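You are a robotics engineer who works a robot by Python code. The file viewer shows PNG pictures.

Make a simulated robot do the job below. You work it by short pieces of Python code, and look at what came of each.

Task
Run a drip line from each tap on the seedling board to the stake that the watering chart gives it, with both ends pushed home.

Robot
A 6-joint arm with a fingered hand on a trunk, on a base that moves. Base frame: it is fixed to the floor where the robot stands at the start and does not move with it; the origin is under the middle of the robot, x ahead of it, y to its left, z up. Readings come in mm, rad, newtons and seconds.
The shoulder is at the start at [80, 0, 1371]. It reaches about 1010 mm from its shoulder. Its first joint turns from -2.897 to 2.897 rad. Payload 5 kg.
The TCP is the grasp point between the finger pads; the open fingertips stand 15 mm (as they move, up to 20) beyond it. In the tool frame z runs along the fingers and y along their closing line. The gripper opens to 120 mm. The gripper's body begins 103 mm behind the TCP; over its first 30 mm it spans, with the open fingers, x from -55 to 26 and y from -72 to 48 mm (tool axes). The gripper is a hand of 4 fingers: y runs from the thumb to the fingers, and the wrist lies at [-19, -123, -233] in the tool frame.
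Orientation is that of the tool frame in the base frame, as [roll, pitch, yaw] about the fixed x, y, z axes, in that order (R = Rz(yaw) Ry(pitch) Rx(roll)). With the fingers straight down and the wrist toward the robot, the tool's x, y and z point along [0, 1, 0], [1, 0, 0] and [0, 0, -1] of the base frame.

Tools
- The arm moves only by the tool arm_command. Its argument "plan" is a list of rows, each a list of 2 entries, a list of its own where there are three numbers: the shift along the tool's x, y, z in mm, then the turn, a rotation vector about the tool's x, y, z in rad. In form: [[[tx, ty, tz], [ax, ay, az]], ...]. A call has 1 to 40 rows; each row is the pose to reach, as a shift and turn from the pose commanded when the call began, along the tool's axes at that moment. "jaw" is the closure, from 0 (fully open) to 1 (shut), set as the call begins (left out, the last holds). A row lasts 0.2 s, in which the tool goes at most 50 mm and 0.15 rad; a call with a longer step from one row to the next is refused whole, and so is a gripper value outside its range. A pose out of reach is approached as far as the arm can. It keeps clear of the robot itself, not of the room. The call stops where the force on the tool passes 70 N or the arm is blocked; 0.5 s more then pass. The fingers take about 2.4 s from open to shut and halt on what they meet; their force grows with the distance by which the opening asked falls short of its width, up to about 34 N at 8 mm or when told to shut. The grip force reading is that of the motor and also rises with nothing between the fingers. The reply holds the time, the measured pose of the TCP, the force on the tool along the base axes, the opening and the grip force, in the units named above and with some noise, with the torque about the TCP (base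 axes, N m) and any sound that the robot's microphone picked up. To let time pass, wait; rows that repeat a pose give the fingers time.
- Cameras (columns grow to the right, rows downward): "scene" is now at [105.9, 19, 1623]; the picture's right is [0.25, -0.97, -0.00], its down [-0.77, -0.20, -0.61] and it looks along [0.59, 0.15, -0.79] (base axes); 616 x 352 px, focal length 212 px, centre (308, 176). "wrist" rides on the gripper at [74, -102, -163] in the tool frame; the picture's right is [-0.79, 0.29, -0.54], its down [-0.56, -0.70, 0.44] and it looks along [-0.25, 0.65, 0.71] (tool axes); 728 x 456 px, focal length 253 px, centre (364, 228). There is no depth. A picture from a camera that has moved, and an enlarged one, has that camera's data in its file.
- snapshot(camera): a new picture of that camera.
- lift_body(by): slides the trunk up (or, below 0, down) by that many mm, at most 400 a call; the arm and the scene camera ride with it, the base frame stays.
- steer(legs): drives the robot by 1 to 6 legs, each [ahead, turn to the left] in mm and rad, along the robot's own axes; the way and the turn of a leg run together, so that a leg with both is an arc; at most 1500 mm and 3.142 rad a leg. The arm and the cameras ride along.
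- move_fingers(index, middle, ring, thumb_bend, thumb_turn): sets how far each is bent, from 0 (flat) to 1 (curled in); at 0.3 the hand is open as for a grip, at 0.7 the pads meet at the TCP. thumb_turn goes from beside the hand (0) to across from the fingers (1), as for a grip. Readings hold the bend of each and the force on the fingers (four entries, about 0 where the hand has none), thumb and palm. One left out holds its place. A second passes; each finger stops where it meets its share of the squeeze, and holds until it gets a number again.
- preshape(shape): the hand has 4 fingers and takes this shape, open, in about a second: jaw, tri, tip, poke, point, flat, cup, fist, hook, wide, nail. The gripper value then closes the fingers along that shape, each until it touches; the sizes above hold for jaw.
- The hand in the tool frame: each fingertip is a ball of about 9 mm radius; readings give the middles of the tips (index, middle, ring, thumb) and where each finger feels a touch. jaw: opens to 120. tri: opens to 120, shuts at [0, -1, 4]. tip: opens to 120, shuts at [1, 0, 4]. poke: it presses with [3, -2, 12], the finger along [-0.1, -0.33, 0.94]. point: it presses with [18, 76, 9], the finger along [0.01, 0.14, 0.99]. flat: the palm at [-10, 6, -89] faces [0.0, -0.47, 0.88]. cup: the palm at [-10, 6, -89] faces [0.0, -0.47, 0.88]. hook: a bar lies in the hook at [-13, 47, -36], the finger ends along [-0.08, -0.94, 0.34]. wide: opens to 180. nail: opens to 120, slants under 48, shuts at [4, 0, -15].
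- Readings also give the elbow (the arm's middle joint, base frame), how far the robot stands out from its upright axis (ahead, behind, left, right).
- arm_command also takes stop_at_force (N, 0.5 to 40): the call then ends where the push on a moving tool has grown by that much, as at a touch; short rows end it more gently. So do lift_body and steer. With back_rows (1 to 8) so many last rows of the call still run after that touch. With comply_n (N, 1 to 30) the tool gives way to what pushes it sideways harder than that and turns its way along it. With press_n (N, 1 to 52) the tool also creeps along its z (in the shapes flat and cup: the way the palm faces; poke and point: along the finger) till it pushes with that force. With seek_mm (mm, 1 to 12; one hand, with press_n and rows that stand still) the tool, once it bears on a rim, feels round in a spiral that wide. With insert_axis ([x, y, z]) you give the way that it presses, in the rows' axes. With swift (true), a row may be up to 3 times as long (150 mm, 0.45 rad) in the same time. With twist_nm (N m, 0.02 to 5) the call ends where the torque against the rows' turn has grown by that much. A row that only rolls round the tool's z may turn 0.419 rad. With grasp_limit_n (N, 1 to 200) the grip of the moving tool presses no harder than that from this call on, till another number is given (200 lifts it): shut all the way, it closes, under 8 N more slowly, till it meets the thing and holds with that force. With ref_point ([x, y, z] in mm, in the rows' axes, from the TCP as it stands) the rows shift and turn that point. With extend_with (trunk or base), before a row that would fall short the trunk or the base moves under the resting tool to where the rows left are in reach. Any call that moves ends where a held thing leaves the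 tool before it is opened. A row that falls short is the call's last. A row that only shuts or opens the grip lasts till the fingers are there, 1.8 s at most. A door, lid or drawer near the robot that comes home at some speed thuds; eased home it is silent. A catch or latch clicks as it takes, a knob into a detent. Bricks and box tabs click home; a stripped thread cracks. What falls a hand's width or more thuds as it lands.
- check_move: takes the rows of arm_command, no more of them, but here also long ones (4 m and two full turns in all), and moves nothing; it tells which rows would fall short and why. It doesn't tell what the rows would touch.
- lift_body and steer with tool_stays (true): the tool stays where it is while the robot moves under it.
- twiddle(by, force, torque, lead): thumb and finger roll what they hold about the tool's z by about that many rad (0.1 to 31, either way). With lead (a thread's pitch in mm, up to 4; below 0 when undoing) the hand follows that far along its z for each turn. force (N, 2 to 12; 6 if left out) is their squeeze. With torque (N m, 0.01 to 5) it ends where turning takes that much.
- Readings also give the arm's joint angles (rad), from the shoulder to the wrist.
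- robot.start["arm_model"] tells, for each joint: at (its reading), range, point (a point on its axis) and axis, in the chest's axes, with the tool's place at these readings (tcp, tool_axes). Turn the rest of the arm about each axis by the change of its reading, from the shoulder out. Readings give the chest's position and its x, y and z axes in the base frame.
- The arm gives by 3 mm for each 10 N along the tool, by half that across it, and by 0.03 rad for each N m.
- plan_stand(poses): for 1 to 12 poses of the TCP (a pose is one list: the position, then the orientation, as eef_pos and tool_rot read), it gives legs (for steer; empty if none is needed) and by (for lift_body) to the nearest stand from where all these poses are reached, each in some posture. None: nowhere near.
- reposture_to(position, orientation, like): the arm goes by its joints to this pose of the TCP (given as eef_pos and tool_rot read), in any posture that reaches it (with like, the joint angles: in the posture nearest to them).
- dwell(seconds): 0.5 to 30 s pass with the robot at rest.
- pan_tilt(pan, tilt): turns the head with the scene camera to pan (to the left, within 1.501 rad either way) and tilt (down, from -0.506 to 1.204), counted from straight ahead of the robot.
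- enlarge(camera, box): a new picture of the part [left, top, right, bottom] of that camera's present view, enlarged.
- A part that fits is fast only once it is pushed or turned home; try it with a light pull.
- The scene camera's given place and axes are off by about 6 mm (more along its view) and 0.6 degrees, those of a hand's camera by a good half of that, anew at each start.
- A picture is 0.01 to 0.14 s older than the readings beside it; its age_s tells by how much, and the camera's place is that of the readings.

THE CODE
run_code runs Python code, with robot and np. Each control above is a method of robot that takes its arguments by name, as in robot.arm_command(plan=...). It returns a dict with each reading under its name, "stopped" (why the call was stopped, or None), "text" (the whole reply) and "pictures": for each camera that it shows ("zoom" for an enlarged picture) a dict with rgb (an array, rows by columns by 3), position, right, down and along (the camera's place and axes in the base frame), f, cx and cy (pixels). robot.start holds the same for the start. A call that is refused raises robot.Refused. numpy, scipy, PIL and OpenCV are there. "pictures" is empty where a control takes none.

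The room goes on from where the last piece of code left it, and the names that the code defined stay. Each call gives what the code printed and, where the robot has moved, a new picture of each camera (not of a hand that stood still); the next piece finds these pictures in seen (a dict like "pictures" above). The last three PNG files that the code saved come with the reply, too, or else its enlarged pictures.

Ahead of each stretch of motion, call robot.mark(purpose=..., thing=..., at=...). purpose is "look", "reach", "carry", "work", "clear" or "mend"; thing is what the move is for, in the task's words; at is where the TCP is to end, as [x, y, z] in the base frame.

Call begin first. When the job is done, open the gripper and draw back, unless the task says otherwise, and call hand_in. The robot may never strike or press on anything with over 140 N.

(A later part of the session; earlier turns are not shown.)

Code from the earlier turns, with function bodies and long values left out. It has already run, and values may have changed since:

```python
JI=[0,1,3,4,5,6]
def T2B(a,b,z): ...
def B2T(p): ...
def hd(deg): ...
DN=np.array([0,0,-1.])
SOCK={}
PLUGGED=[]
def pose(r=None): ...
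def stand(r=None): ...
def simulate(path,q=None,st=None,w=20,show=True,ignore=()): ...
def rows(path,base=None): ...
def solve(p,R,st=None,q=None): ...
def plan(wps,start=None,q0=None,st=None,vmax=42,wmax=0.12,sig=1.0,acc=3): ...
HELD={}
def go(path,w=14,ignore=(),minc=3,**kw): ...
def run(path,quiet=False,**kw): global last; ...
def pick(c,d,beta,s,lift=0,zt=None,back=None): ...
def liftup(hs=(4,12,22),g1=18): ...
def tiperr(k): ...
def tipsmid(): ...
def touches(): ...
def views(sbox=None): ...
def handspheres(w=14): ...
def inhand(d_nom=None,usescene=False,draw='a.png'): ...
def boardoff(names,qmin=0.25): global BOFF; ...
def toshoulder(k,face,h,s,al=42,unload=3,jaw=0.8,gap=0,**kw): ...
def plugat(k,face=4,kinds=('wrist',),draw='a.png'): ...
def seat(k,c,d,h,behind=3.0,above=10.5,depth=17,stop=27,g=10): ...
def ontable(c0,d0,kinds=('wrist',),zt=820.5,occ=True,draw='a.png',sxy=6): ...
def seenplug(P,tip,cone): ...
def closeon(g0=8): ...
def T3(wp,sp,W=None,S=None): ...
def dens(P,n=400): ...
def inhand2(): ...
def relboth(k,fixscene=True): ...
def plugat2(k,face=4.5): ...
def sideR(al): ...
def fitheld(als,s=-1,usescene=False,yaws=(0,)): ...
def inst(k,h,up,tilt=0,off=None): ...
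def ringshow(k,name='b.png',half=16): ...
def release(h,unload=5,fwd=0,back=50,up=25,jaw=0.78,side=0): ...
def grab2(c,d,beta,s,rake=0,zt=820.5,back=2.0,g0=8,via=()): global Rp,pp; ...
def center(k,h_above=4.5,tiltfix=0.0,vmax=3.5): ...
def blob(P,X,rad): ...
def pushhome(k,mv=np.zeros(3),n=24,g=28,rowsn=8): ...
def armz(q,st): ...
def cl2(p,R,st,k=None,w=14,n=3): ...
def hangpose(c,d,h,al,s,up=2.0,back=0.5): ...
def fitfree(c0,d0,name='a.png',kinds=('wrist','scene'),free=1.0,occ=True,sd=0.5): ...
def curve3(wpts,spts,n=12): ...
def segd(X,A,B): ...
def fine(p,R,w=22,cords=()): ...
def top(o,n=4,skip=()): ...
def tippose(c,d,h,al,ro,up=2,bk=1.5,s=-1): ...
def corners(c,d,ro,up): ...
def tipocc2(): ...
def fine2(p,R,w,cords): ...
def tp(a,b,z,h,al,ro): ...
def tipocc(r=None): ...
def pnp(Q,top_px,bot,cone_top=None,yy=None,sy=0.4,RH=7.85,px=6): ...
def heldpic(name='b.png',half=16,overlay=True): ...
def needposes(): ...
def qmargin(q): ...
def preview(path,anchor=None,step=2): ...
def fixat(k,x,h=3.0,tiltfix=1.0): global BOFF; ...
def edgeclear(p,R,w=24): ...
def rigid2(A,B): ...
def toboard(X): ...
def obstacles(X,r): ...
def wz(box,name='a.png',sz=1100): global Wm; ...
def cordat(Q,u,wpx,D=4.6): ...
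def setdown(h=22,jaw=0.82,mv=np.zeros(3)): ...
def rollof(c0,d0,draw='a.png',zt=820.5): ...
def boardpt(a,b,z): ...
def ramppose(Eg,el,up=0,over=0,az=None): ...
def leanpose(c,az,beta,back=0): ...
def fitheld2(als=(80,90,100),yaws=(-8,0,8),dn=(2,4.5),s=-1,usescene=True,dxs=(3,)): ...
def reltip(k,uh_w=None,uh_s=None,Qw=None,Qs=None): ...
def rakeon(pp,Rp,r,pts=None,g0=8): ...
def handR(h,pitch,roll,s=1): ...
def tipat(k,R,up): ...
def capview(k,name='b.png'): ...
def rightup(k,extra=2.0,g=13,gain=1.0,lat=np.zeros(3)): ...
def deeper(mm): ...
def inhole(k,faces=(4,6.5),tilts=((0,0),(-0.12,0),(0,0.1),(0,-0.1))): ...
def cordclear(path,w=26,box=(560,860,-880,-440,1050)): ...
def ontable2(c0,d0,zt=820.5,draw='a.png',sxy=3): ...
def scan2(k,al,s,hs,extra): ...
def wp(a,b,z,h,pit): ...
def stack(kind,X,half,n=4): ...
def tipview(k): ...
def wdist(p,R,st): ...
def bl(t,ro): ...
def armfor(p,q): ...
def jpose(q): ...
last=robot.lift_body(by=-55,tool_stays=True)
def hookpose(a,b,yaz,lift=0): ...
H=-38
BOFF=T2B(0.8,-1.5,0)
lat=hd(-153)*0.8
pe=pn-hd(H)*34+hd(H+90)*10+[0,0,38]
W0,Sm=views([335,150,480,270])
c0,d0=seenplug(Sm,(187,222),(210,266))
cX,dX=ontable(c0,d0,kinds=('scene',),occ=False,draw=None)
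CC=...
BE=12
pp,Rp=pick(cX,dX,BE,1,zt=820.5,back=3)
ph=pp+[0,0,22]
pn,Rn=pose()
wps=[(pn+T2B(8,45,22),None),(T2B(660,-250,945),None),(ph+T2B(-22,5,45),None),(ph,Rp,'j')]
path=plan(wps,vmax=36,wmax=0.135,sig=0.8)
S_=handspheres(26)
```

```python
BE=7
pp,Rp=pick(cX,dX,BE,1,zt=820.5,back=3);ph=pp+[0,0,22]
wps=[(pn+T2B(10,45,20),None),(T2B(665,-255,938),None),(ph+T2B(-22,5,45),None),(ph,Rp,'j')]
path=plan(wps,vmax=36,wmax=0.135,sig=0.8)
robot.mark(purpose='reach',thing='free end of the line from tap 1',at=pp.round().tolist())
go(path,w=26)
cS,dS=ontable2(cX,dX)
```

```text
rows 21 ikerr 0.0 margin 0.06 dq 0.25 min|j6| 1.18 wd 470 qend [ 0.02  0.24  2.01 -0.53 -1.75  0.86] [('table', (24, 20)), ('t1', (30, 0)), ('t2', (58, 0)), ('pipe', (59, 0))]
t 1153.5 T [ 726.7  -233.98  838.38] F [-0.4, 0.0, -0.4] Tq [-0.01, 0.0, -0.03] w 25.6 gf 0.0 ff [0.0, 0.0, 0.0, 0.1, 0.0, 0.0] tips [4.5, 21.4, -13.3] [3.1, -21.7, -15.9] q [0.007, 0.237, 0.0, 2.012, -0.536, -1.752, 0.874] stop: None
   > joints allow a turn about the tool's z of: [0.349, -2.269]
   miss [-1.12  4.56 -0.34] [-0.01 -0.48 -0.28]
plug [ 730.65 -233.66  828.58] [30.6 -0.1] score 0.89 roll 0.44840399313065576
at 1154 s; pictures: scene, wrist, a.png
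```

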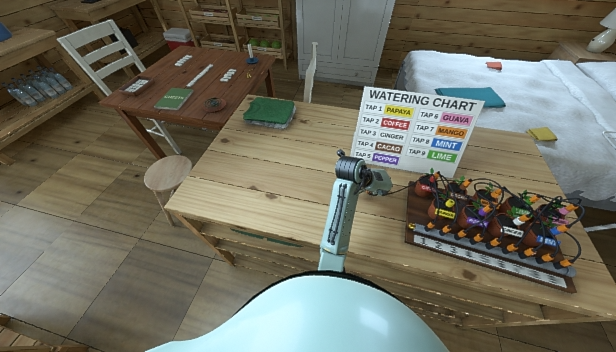

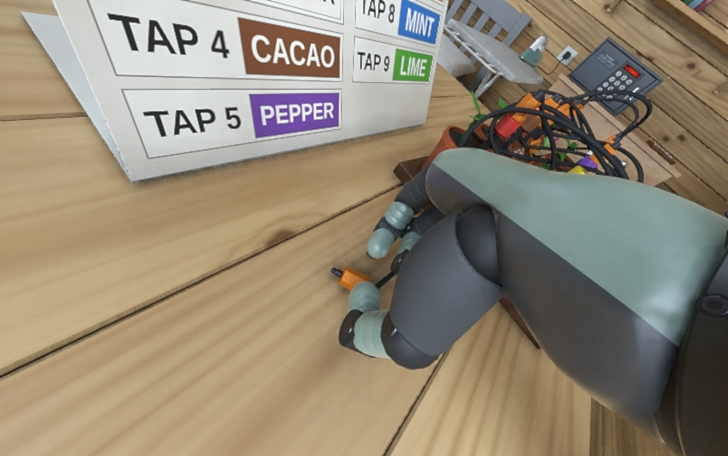

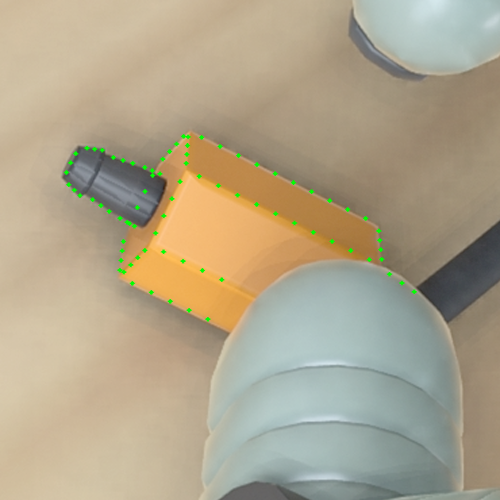

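```python
pp,Rp=pick(T2B(730.8,-234,827.8),hd(30.5),BE,1,zt=820.5,back=3.5)
path=plan([(pp+[0,0,12],Rp),(pp+[0,0,0.5],Rp)],vmax=12,wmax=0.09,sig=0.3);go(path,w=27,ignore=('table',),quiet=True)
p0,Rq=pose();e=(pp-p0)*[1,1,0]
run([(p0+e,Rq)]*4,press_n=3,insert_axis=(Rq.T@DN).tolist(),quiet=True);p,R=pose()
print('down',B2T(tipsmid()),last['finger forces'],[l for l in last['text'].split('\n') if l.startswith(('touch','mean'))])
c_,d_=ontable2(cS,dS);ct,dt=R.T@(c_-p),R.T@d_;print(ct,dt)
if abs(dt[1])<0.25 and 4<ct[0]<10 and last['finger forces'][0]+last['finger forces'][4]>0.8:
    ok=closeon(8);touches()
    if ok:
        robot.mark(purpose='carry',thing='drip line end to papaya stake',at=(SOCK['papaya']+[0,0,25]).round().tolist())
        liftup(hs=(3,9,16,24),g1=16);touches();fitheld2(als=(76,86,96),yaws=(-6,0,6),dn=(0,4.5),s=1,usescene=False,dxs=(3,))
```

```text
rows 4 ikerr 0.0 margin 0.26 dq 0.02 min|j6| 1.70 wd 478 qend [ 0.02  0.21  1.98 -0.52 -1.7   0.89] [('board', (88, 3)), ('pot coffee', (95, 2)), ('pipe', (106, 3)), ('coffee', (121, 2))]
down [ 727.56 -236.49  829.44] [0.4, 0.0, 0.0, 0.0, 3.9, 0.0] ['mean force: [-0.17, 0.43, 0.58]', 'touch: [[7.7, 18.5, -4.8], -, -, [-2.8, -23.0, -6.8]]']
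plug [ 731.86 -234.04  828.86] [30.2 -0.1] score 0.88 roll 0.6419922995232501
[  7.99  -0.38 -14.06] [ 0.99 -0.03  0.12]
gap 29.9 [6.7, 0.1, 0.0, 0.0, 6.8, 0.0] ['touch: [[4.6, 5.0, -13.7], -, -, [2.0, -11.1, -12.7]]']
   touch offsets [-0.7 -7.1  1.3] [-0.5  6.4  5.1]
t 1158.3 T [ 727.45 -237.77  837.64] F [-0.4, -0.3, -0.5] Tq [-0.02, -0.02, 0.01] w 6.4 gf 15.8 ff [12.9, 0.0, 0.0, 0.0, 12.7, 0.1] tips [6.7, 10.8, -15.3] [2.7, -16.1, -16.6] q [0.021, 0.241, 0.0, 2.011, -0.518, -1.754, 0.855] stop: None
   > touch: [[3.3, 3.8, -10.5], -, -, [5.8, -10.2, -10.6]]
   > joints allow a turn about the tool's z of: [0.524, -2.269]
   miss [ 0.99 -0.01  0.1 ] [0.   0.11 0.03]
   touch offsets [-3.4 -7.   4.8] [3.1 5.9 6. ]
[0.85, 0.86, 0.86, 0.87, 0.87] held c [  7.84  -2.36 -11.06] rel. tips [3.14 0.29 4.89] alpha 82.2 yaw -1.5 roll 4 score 0.85 off [0. 0.] tip [27.64 -2.9  -8.33]
at 1158 s; pictures: scene, wrist, a.png
```

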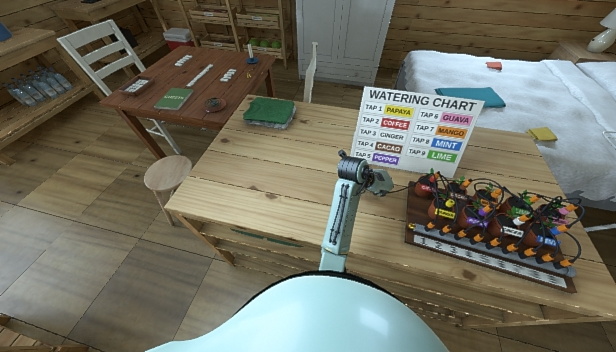

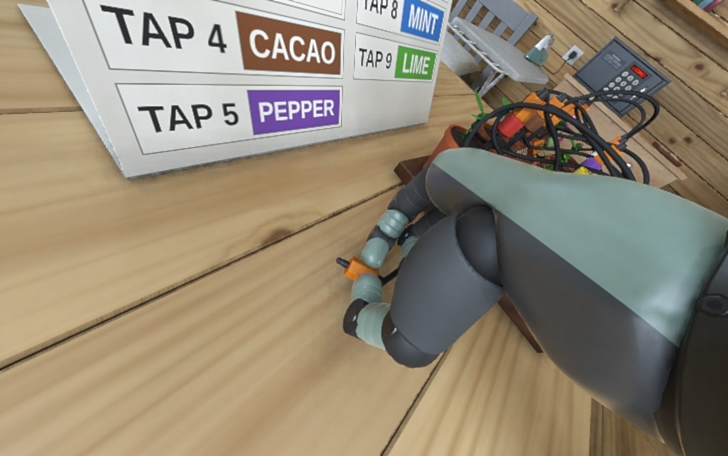

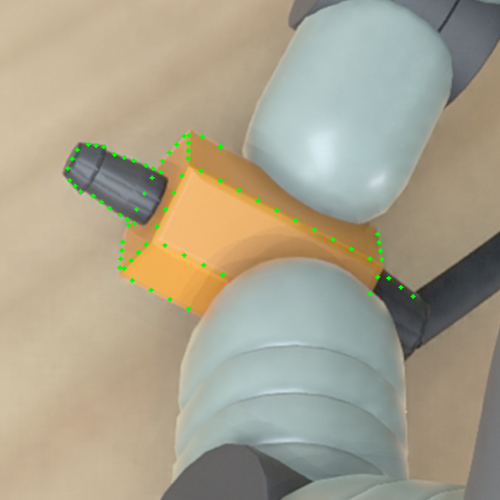

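```python
H=-42;BOFF=T2B(0.6,-1.8,0)
pn,Rn=pose();Rt=handR(H,10,0,s=1);pt=tipat('papaya',Rt,26)
wps=[(pn+T2B(0,-10,60),None),(T2B(715,-310,1005),None),(T2B(695,-400,1058),None),(pt+T2B(0,5,48),Rt,'j'),(pt,Rt)]
path=plan(wps,vmax=30,wmax=0.125,sig=0.9);simulate(path,w=8);preview(path,step=3,anchor=SOCK['t1']+[0,0,32]);print(robot.check_move(plan=rows(path))['text'][:150])
```

```text
rows 23 ikerr 0.0 margin 0.14 dq 0.20 min|j6| 1.13 wd 464 qend [ 0.88  0.1   2.18  0.92 -1.13 -2.12] [('table', (28, 0)), ('papaya', (41, 22)), ('leaf papaya', (49, 22)), ('pepper', (63, 22))]
[ 727. -239.  843.] wrist [ 620. -151. 1068.] low 848 chord 223 barb [32. -1.] [ 0.03  0.24  2.03 -0.5  -1.74  0.82]
[ 727. -247.  887.] wrist [ 587. -180. 1100.] low 891 chord 207 barb [50. -2.] [ 0.1   0.22  2.17 -0.34 -1.68  0.47]
[ 723. -268.  932.] wrist [ 553. -214. 1126.] low 930 chord 190 barb [67. -9.] [ 0.21  0.22  2.28 -0.15 -1.6   0.08]
[ 719. -292.  975.] wrist [ 522. -243. 1144.] low 967 chord 182 barb [ 81. -22.] [ 0.31  0.22  2.36  0.04 -1.53 -0.3 ]
[ 712. -324. 1012.] wrist [ 494. -274. 1153.] low 1000 chord 181 barb [ 90. -38.] [ 0.43  0.21  2.42  0.23 -1.46 -0.7 ]
[ 702. -370. 1040.] wrist [ 468. -315. 1151.] low 1024 chord 177 barb [ 97. -57.] [ 0.58  0.2   2.42  0.44 -1.38 -1.12]
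[ 689. -427. 1052.] wrist [ 445. -368. 1132.] low 1000 chord 171 barb [107. -76.] [ 0.75  0.19  2.36  0.68 -1.28 -1.62]
[ 680. -476. 1007.] wrist [ 430. -417. 1067.] low 938 chord 132 barb [169. -87.] [ 0.88  0.11  2.2   0.9  -1.14 -2.09]
[ 680. -478.  997.] wrist [ 430. -418. 1057.] low 928 chord 125 barb [173. -87.] [ 0.88  0.1   2.18  0.92 -1.13 -2.12]
every row is in reach
fingertips at the last pose, as now bent (base frame): [[796.0, -189.0, 993.0], [744.0, -183.0, 1019.0], [739.0, -183.0, 1042.0]
at 1158 s; pictures: scene, wrist
```

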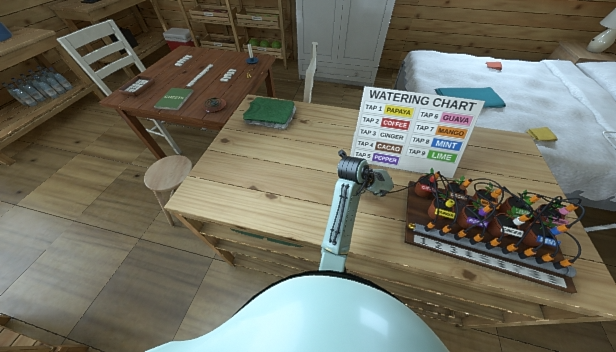

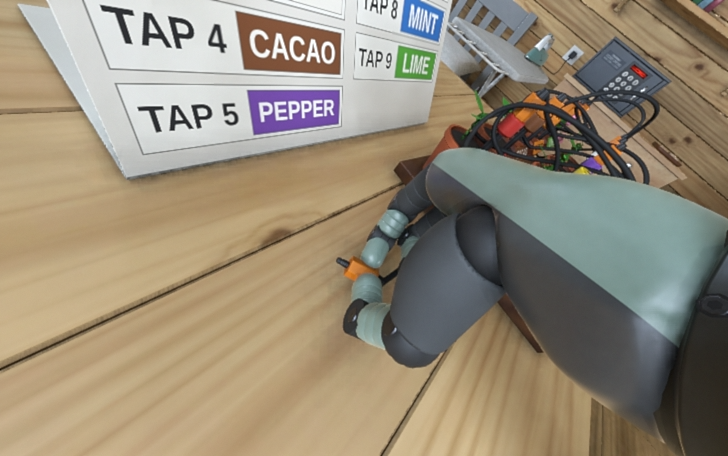

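```python
import inspect
print(len(path))
p,R=pose()[:2] if isinstance(pose(),tuple) else (None,None)
print(B2T(p))
for q in path[::3]+[path[-1]]:
    print(np.round(B2T(q[0])))
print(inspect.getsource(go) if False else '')
print(HELD, BOFF)
```

```text
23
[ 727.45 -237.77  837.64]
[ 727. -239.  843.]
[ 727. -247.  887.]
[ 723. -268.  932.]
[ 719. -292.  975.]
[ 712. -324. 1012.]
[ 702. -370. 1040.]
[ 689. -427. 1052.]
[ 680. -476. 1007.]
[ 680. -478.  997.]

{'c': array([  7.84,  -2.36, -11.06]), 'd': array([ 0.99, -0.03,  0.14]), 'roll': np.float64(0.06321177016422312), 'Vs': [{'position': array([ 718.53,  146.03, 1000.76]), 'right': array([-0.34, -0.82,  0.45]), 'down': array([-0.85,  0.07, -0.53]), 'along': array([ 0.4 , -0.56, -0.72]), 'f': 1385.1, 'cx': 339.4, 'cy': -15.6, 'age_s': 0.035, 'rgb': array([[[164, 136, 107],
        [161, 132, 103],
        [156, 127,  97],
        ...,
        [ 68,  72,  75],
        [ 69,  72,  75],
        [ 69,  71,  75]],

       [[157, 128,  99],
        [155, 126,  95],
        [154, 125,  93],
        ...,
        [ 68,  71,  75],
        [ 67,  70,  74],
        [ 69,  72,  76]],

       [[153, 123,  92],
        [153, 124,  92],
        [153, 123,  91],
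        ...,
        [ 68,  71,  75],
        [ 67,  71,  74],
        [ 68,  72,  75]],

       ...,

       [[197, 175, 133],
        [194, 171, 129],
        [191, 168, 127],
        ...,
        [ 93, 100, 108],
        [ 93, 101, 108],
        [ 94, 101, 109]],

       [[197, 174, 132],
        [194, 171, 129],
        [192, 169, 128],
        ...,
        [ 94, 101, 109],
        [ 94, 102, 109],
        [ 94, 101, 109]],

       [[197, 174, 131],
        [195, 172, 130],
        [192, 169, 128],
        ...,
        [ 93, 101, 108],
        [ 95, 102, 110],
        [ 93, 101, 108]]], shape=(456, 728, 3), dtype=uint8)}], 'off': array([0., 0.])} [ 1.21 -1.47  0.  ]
at 1158 s; pictures: none, as the robot has not moved
```

```python
go(path,w=8)
print(last['text'])
touches()
```

```text
rows 23 ikerr 0.0 margin 0.14 dq 0.20 min|j6| 1.13 wd 464 qend [ 0.88  0.1   2.18  0.92 -1.13 -2.12] [('table', (28, 0)), ('papaya', (41, 22)), ('leaf papaya', (49, 22)), ('pepper', (63, 22))]
t 1163.3 T [ 680.99 -480.01  994.63] F [0.9, 0.8, 0.2] Tq [0.01, 0.0, 0.03] w 6.3 gf 16.1 ff [13.6, 0.0, 0.0, 0.0, 13.5, 0.1] tips [6.7, 10.8, -15.3] [2.7, -16.1, -16.6] q [0.88, 0.105, 0.0, 2.173, 0.916, -1.134, -2.122] stop: None
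   > touch: [[3.0, 4.2, -9.8], -, -, [4.0, -9.1, -10.6]]
   > joints allow a turn about the tool's z of: [1.222, -1.571]
   miss [ 0.98 -1.79 -2.37] [-0.06  0.37  0.3 ]
time_s: 1163.3
eef_pos: [807.4, -202.1, 996.6]
tool_rot: [-3.108, 1.393, 2.812]
ft_force: [0.9, 0.8, 0.2]
torque: [0.01, 0.0, 0.03]
grip_width: 6.3
gripper_force: 16.1
shape: nail
bend: [0.75, 1.0, 1.0, 0.48, 1.0]
finger forces: [13.6, 0.0, 0.0, 0.0, 13.5, 0.1]
fingertips: [[6.7, 10.8, -15.3], [-10.9, -3.0, -69.0], [-32.7, -5.1, -78.5], [2.7, -16.1, -16.6]]
touch: [[3.0, 4.2, -9.8], -, -, [4.0, -9.1, -10.6]]
joint angles: [0.88, 0.105, 0.0, 2.173, 0.916, -1.134, -2.122]
elbow: [306.2, -91.4, 864.8]
joints allow a turn about the tool's z of: [1.222, -1.571]
trunk travel left (down, up): [-545.0, 295.0]
robot x, y, heading: [157.5, -83.6, 0.358]
stands out: [580.0, 296.0, 338.0, 369.0]
chest position: [161.4, -83.4, 1266.4]
chest axes: [[0.937, 0.3493, -0.0001], [-0.3493, 0.937, 0.0001], [0.0001, -0.0001, 1.0]]
head pan, tilt: [0.248, 0.916]
   touch offsets [-3.7 -6.6  5.5] [1.3 7.  6. ]
at 1164 s; pictures: scene, wrist
```

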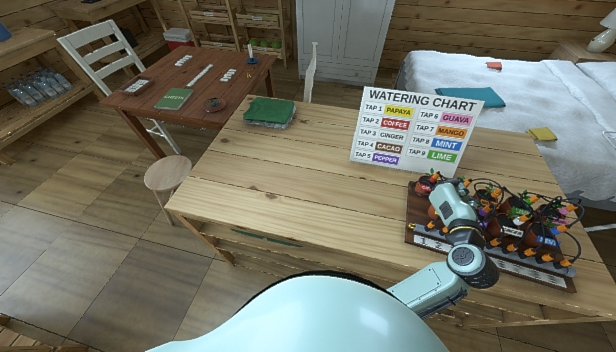

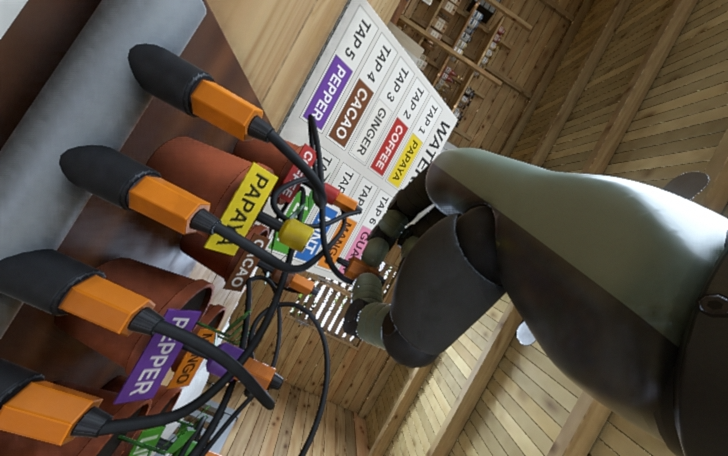

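```python
import inspect
views([400,160,500,240])
```

```text
at 1164 s; pictures: w.png, s.png
```

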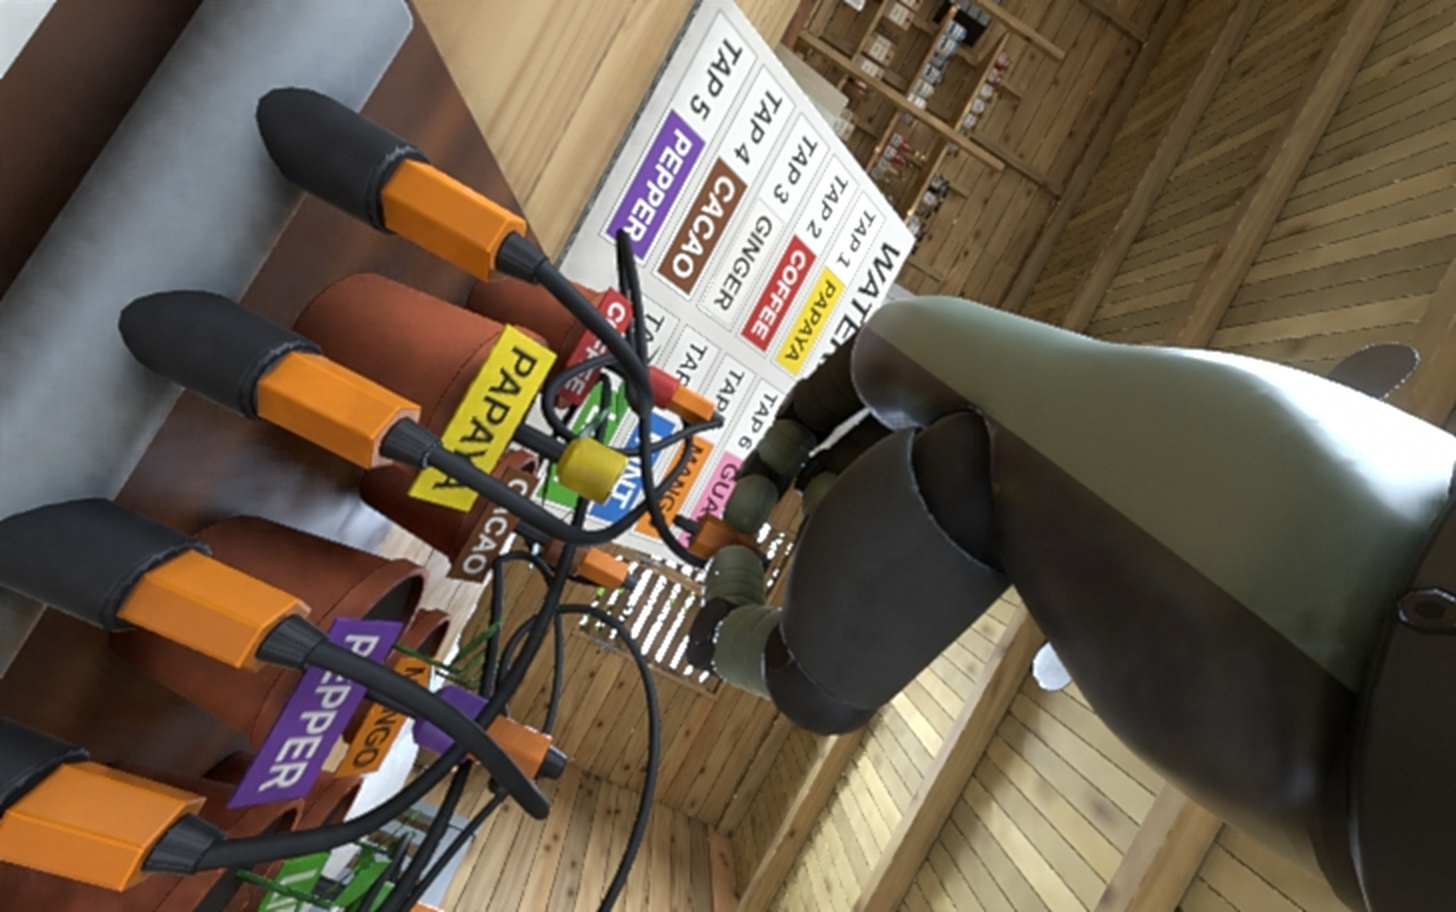

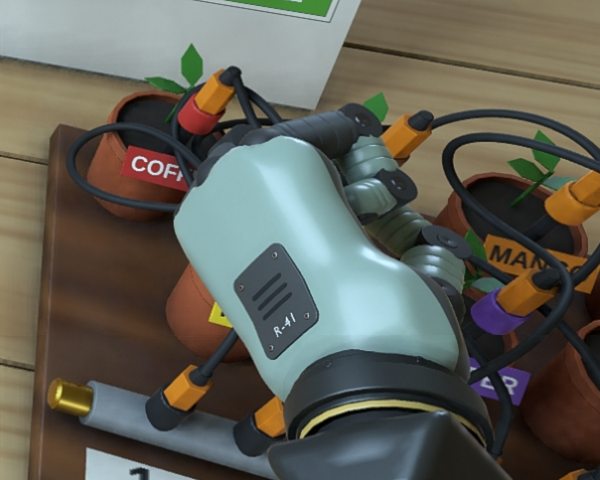

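```python
z=robot.enlarge(camera='wrist',box=[250,170,420,310])['pictures']['zoom']
from PIL import Image
Image.fromarray(z['rgb']).resize((z['rgb'].shape[1]*2,z['rgb'].shape[0]*2),Image.LANCZOS).save('a.png')
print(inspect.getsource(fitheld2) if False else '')
```

```text
at 1164 s; pictures: a.png
```

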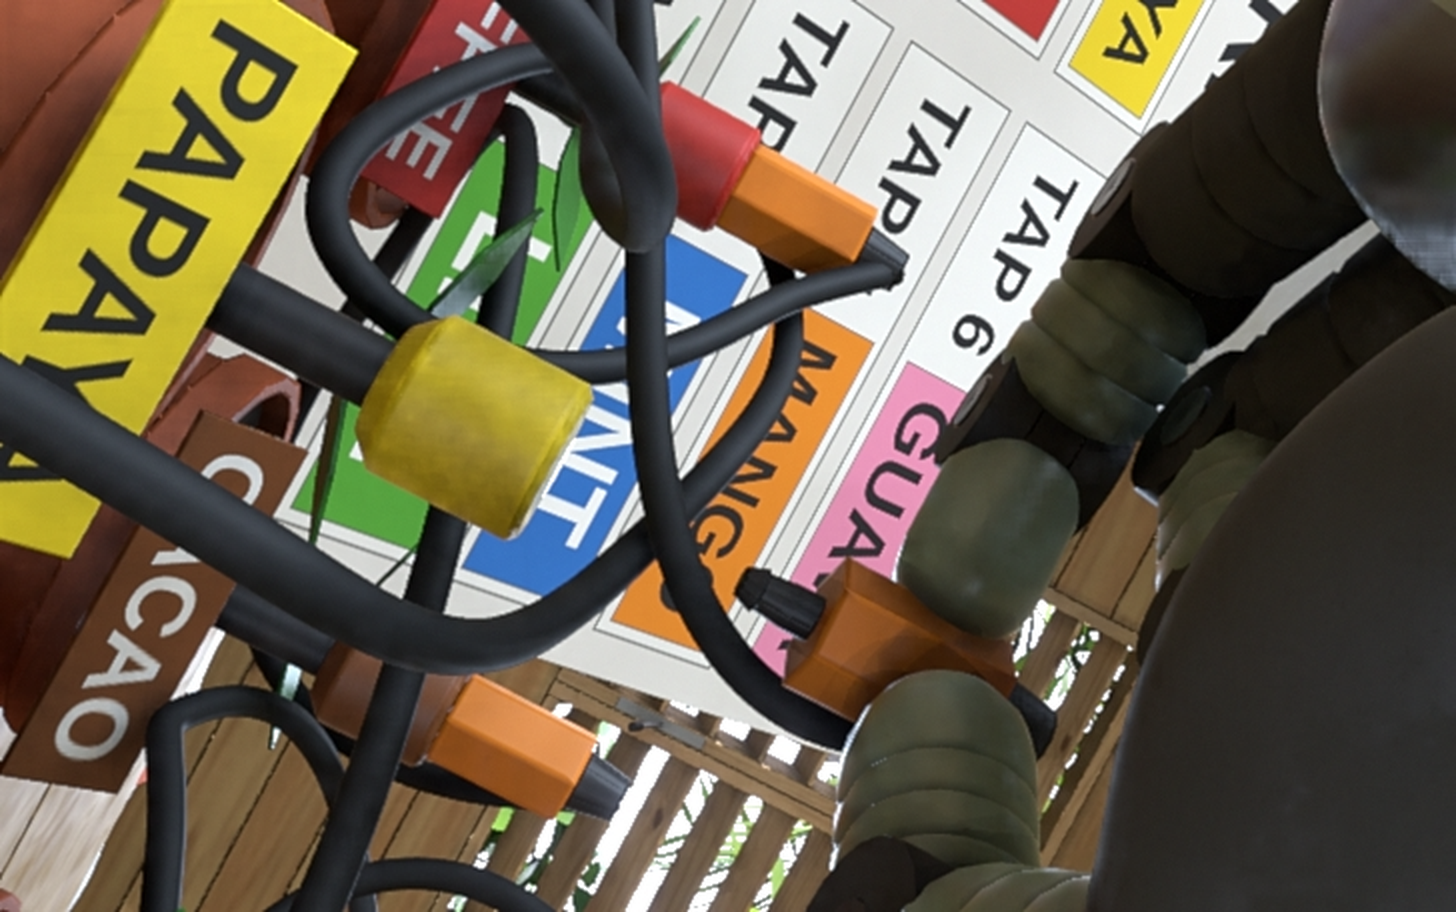

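```python
import cv2
from scipy import ndimage as ndi
print(z['rgb'].shape,z['f'])
img=z['rgb'].astype(float)
g=img.max(2)
def width_at(x,y,ang):
    # ang: direction of normal in image (deg)
    n=np.array([np.cos(np.radians(ang)),np.sin(np.radians(ang))])
    s=np.arange(-25,25,0.1)
    v=ndi.map_coordinates(g,[y+s*n[1],x+s*n[0]],order=1)
    return s,v
import matplotlib
```

```text
(456, 728, 3) 824.2
Traceback (most recent call last):
  File "code589", line 12, in <module>
    import matplotlib
ModuleNotFoundError: No module named 'matplotlib'
at 1164 s; pictures: none, as the robot has not moved
```

```python
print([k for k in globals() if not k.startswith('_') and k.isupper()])
print(SOCK['papaya'], SOCK['t1'], SOCK['t2'])
```

```text
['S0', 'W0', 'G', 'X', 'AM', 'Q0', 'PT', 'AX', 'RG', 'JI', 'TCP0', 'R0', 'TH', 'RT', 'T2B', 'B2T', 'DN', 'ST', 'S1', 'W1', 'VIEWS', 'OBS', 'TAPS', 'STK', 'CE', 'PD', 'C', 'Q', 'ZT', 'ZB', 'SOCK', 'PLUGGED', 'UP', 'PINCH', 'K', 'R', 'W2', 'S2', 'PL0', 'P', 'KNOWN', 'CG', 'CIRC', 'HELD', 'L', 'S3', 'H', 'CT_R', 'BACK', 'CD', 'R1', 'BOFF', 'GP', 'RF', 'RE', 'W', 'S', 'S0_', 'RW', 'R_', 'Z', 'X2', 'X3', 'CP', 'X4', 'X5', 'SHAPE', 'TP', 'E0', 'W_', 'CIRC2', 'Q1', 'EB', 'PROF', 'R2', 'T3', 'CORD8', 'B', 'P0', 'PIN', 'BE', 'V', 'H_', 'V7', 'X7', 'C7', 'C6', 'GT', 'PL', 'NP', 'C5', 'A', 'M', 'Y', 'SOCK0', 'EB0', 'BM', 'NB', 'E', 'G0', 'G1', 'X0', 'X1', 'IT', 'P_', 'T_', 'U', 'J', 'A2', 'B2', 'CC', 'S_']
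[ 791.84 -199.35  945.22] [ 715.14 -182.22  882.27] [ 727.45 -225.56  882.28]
at 1164 s; pictures: none, as the robot has not moved
```

```python
W=robot.snapshot(camera='wrist')['pictures']['wrist']
zz=robot.enlarge(camera='wrist',box=[290,205,410,300])['pictures']['zoom']
print(zz['rgb'].shape,zz['f'],zz['cx'],zz['cy'])
Image.fromarray(zz['rgb']).resize((zz['rgb'].shape[1]*2,zz['rgb'].shape[0]*2),Image.LANCZOS).save('a.png')
for k in ('t1','t2','papaya','coffee'):
    for up in (0,45):
        P_=SOCK[k]+BOFF+np.array([0,0,up])
        d=P_-W['position']; print(k,up,np.round(d@W['along'],1),np.round(np.linalg.norm(d),1), np.round([W['cx']+W['f']*(d@W['right'])/(d@W['along']),W['cy']+W['f']*(d@W['down'])/(d@W['along'])],1))
print(B2T(W['position']))
z1=robot.enlarge(camera='wrist',box=[190,190,310,285])['pictures']['zoom']
Image.fromarray(z1['rgb']).resize((z1['rgb'].shape[1]*2,z1['rgb'].shape[0]*2),Image.LANCZOS).save('b.png')
print(z1['f'],z1['cx'],z1['cy'])
```

```text
(456, 728, 3) 1214.6 431.2 110.4
t1 0 109.8 138.7 [207.8 111. ]
t1 45 115.2 122.3 [301.3 163.3]
t2 0 106.3 139.1 [152.5 201.4]
t2 45 111.7 122.7 [251.5 251.1]
papaya 0 182.8 187.6 [308.3 245.8]
papaya 45 188.1 191.2 [362.7 274. ]
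coffee 0 270.6 273.7 [336.  201.8]
coffee 45 275.9 276.2 [372.5 221.9]
[ 483.8  -439.04  952.5 ]
1214.6 911.2 182.4
at 1164 s; pictures: a.png, b.png
```

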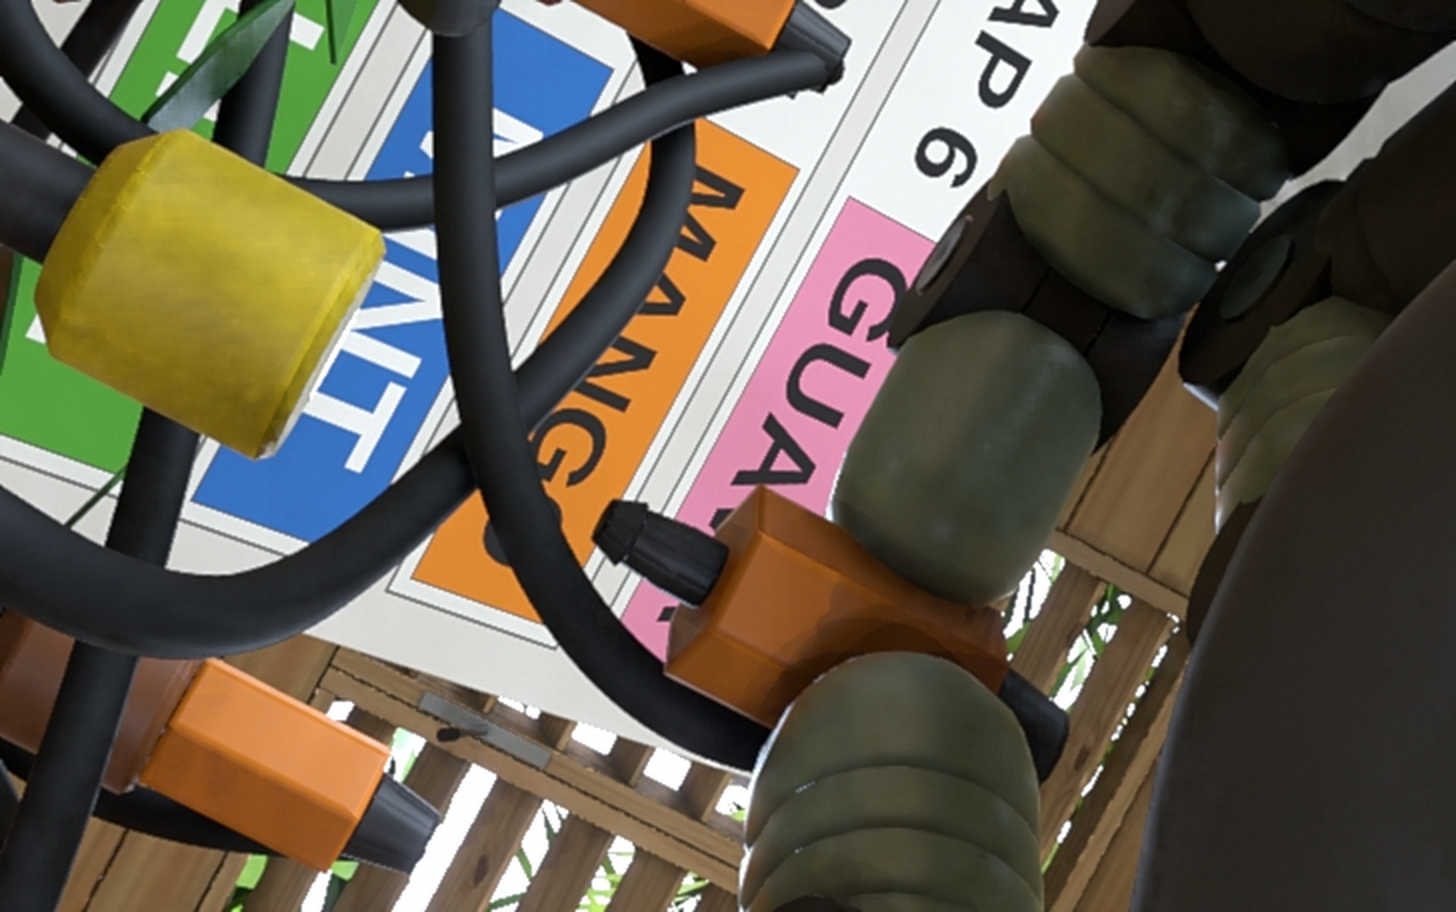

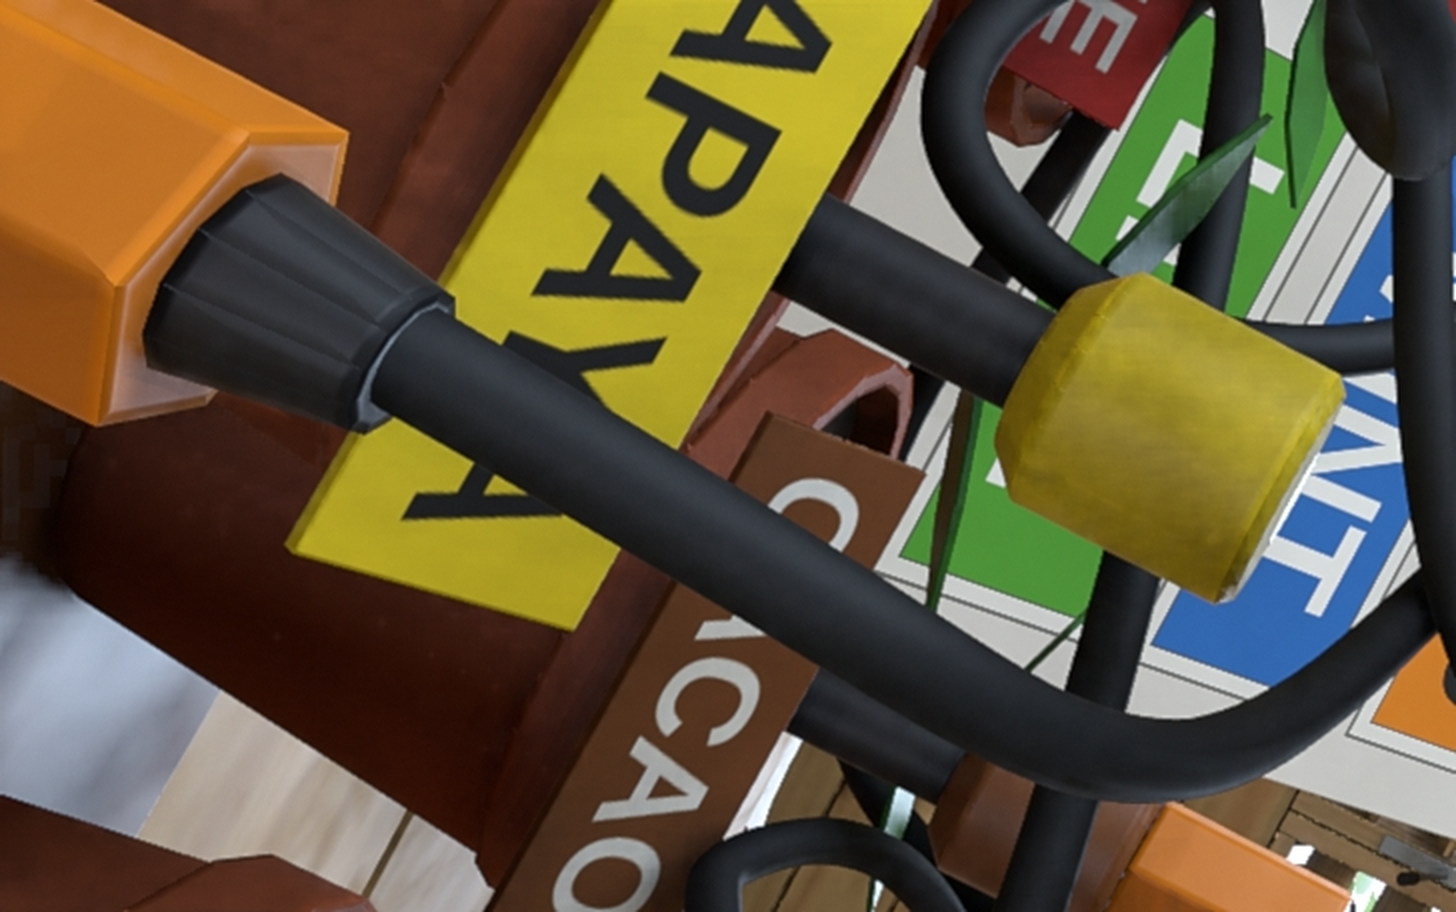

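```python
ZZ_hi=zz
fitheld2(als=(79,),yaws=(-3,),dn=(5,),s=1,usescene=False,dxs=(1.5,3))
print(HELD['c'],HELD['d'])
boardoff(['papaya','pepper','coffee','cacao'])
print(BOFF)
```

```text
[0.59, 0.72] held c [  8.1   -2.4  -11.38] rel. tips [3.4  0.25 4.57] alpha 82.4 yaw -1.6 roll 2 score 0.77 off [0. 0.] tip [27.92 -2.96 -8.74]
[  8.1   -2.4  -11.38] [ 0.99 -0.03  0.13]
  board offset [ 0.57 -1.5   0.  ] [('papaya', np.float64(-1.4), np.float64(0.0), np.float64(0.73), 82), ('pepper', np.float64(-0.9), np.float64(-0.01), np.float64(0.52), 55), ('coffee', np.float64(-1.55), np.float64(-0.02), np.float64(0.16), 93), ('cacao', np.float64(2.25), np.float64(3.51), np.float64(0.07), 73)]
[ 1.07 -1.2   0.  ]
at 1164 s; pictures: a.png
```

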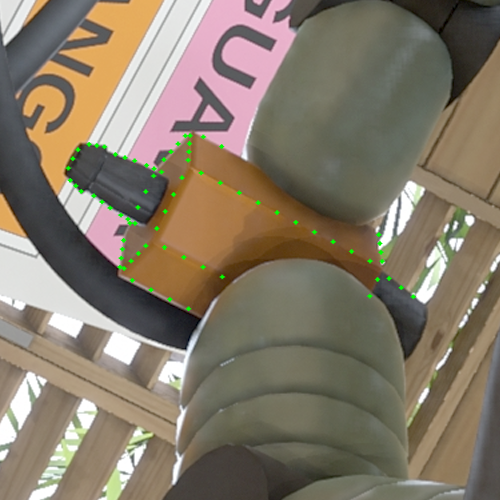

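```python
deeper(1.3)
Rt=handR(H,10,0,s=1)
print(H, np.round(Rt@HELD['d'],3))
pt=tipat('papaya',Rt,5.0)
print(B2T(pt), B2T(pose()[0]))
tiperr('papaya')
preview([(pt,Rt)],w=8)
```

```text
-42 [-0.05 -0.01 -1.  ]
[ 679.1  -477.97  975.94] [ 680.99 -480.01  994.63]
Traceback (most recent call last):
  File "code593", line 7, in <module>
    preview([(pt,Rt)],w=8)
    ~~~~~~~^^^^^^^^^^^^^^^
TypeError: preview() got an unexpected keyword argument 'w'
at 1164 s; pictures: none, as the robot has not moved
```

```python
Rt=handR(H,9,0,s=1)
pt=tipat('papaya',Rt,5.0)
robot.mark(purpose='carry',thing='drip line 1 end to the papaya stake',at=[float(x) for x in pt])
go([(pt,Rt)],w=5,stop_at_force=4)
touches()
zz=robot.enlarge(camera='wrist',box=[290,205,410,300])['pictures']['zoom']
ZZ_lo=zz
Image.fromarray(zz['rgb']).resize((zz['rgb'].shape[1]*2,zz['rgb'].shape[0]*2),Image.LANCZOS).save('a.png')
print(tiperr('papaya'))
```

```text
rows 1 ikerr 0.0 margin 0.43 dq 0.08 min|j6| 1.07 wd 430 qend [ 0.88  0.06  2.14  0.96 -1.07 -2.2 ] [('papaya', (20, 0)), ('leaf papaya', (28, 0)), ('t2', (52, 0)), ('t1', (54, 0))]
t 1164.8 T [ 677.92 -477.54  977.05] F [0.2, 0.6, 0.4] Tq [0.02, -0.02, -0.03] w 6.3 gf 15.9 ff [13.6, 0.0, 0.0, 0.0, 13.6, 0.0] tips [6.7, 10.8, -15.3] [2.7, -16.1, -16.6] q [0.876, 0.058, 0.0, 2.149, 0.948, -1.065, -2.196] stop: None
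   > touch: [[2.3, 4.2, -10.8], -, -, [4.7, -9.4, -11.5]]
   > joints allow a turn about the tool's z of: [1.047, -1.571]
   miss [-0.84  0.13  0.9 ] [ 0.11 -0.06 -0.26]
   touch offsets [-4.4 -6.6  4.5] [2.  6.7 5.1]
[-0.79 -0.08  5.89]
at 1165 s; pictures: scene, wrist, a.png
```

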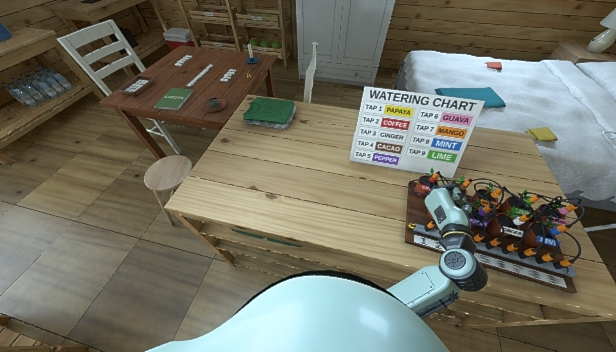

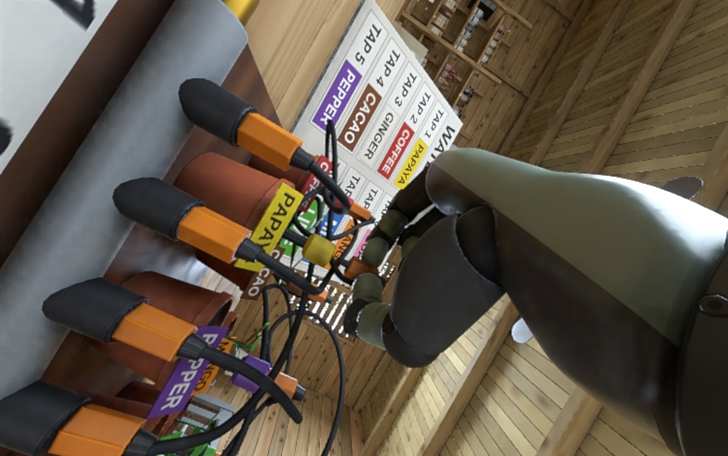

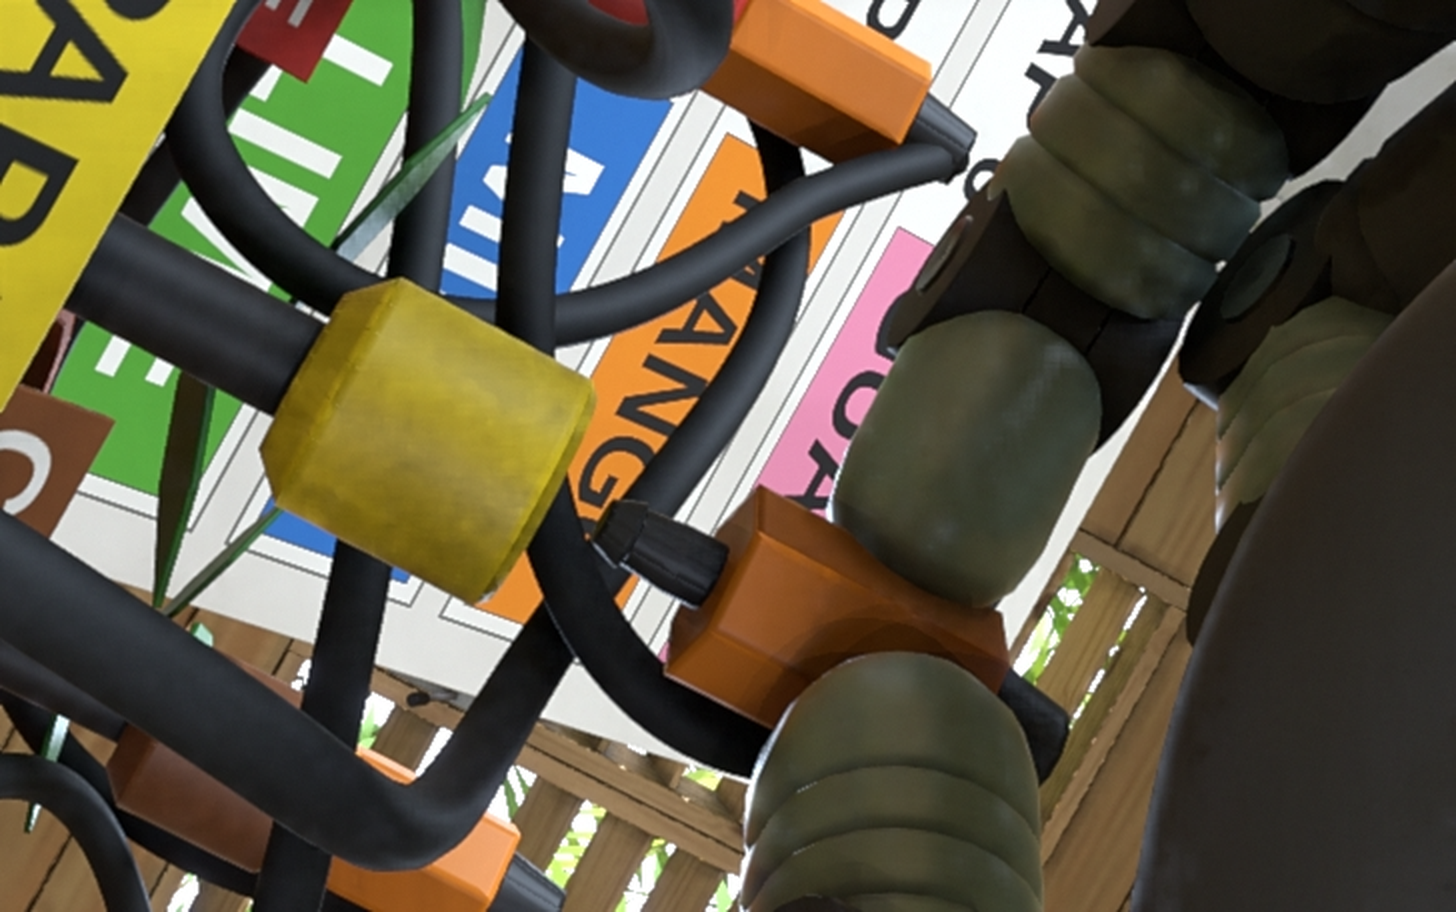

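```python
fitheld2(als=(82,),yaws=(-2,),dn=(5,),s=1,usescene=False,dxs=(3,))
deeper(1.3)
boardoff(['papaya','pepper','coffee','cacao'])
print(B2T(BOFF)-B2T(np.zeros(3)),tiperr('papaya'))
capview('papaya')
tipview('papaya')
```

```text
[0.81] held c [  7.83  -2.14 -10.77] rel. tips [3.13 0.51 5.18] alpha 82.9 yaw -1.6 roll 3 score 0.81 off [0. 0.] tip [27.67 -2.69 -8.3 ]
  board offset [-2.52 -1.27  0.  ] [('papaya', np.float64(-1.95), np.float64(-0.28), np.float64(0.9), 80), ('pepper', np.float64(-1.85), np.float64(0.66), np.float64(0.67), 54), ('coffee', np.float64(2.35), np.float64(3.53), np.float64(0.53), 92), ('cacao', np.float64(-2.15), np.float64(-0.16), np.float64(0.39), 72)]
[-2.52 -1.27  0.  ] [2.72 0.89 6.07]
at 1165 s; pictures: a.png, b.png, s.png
```

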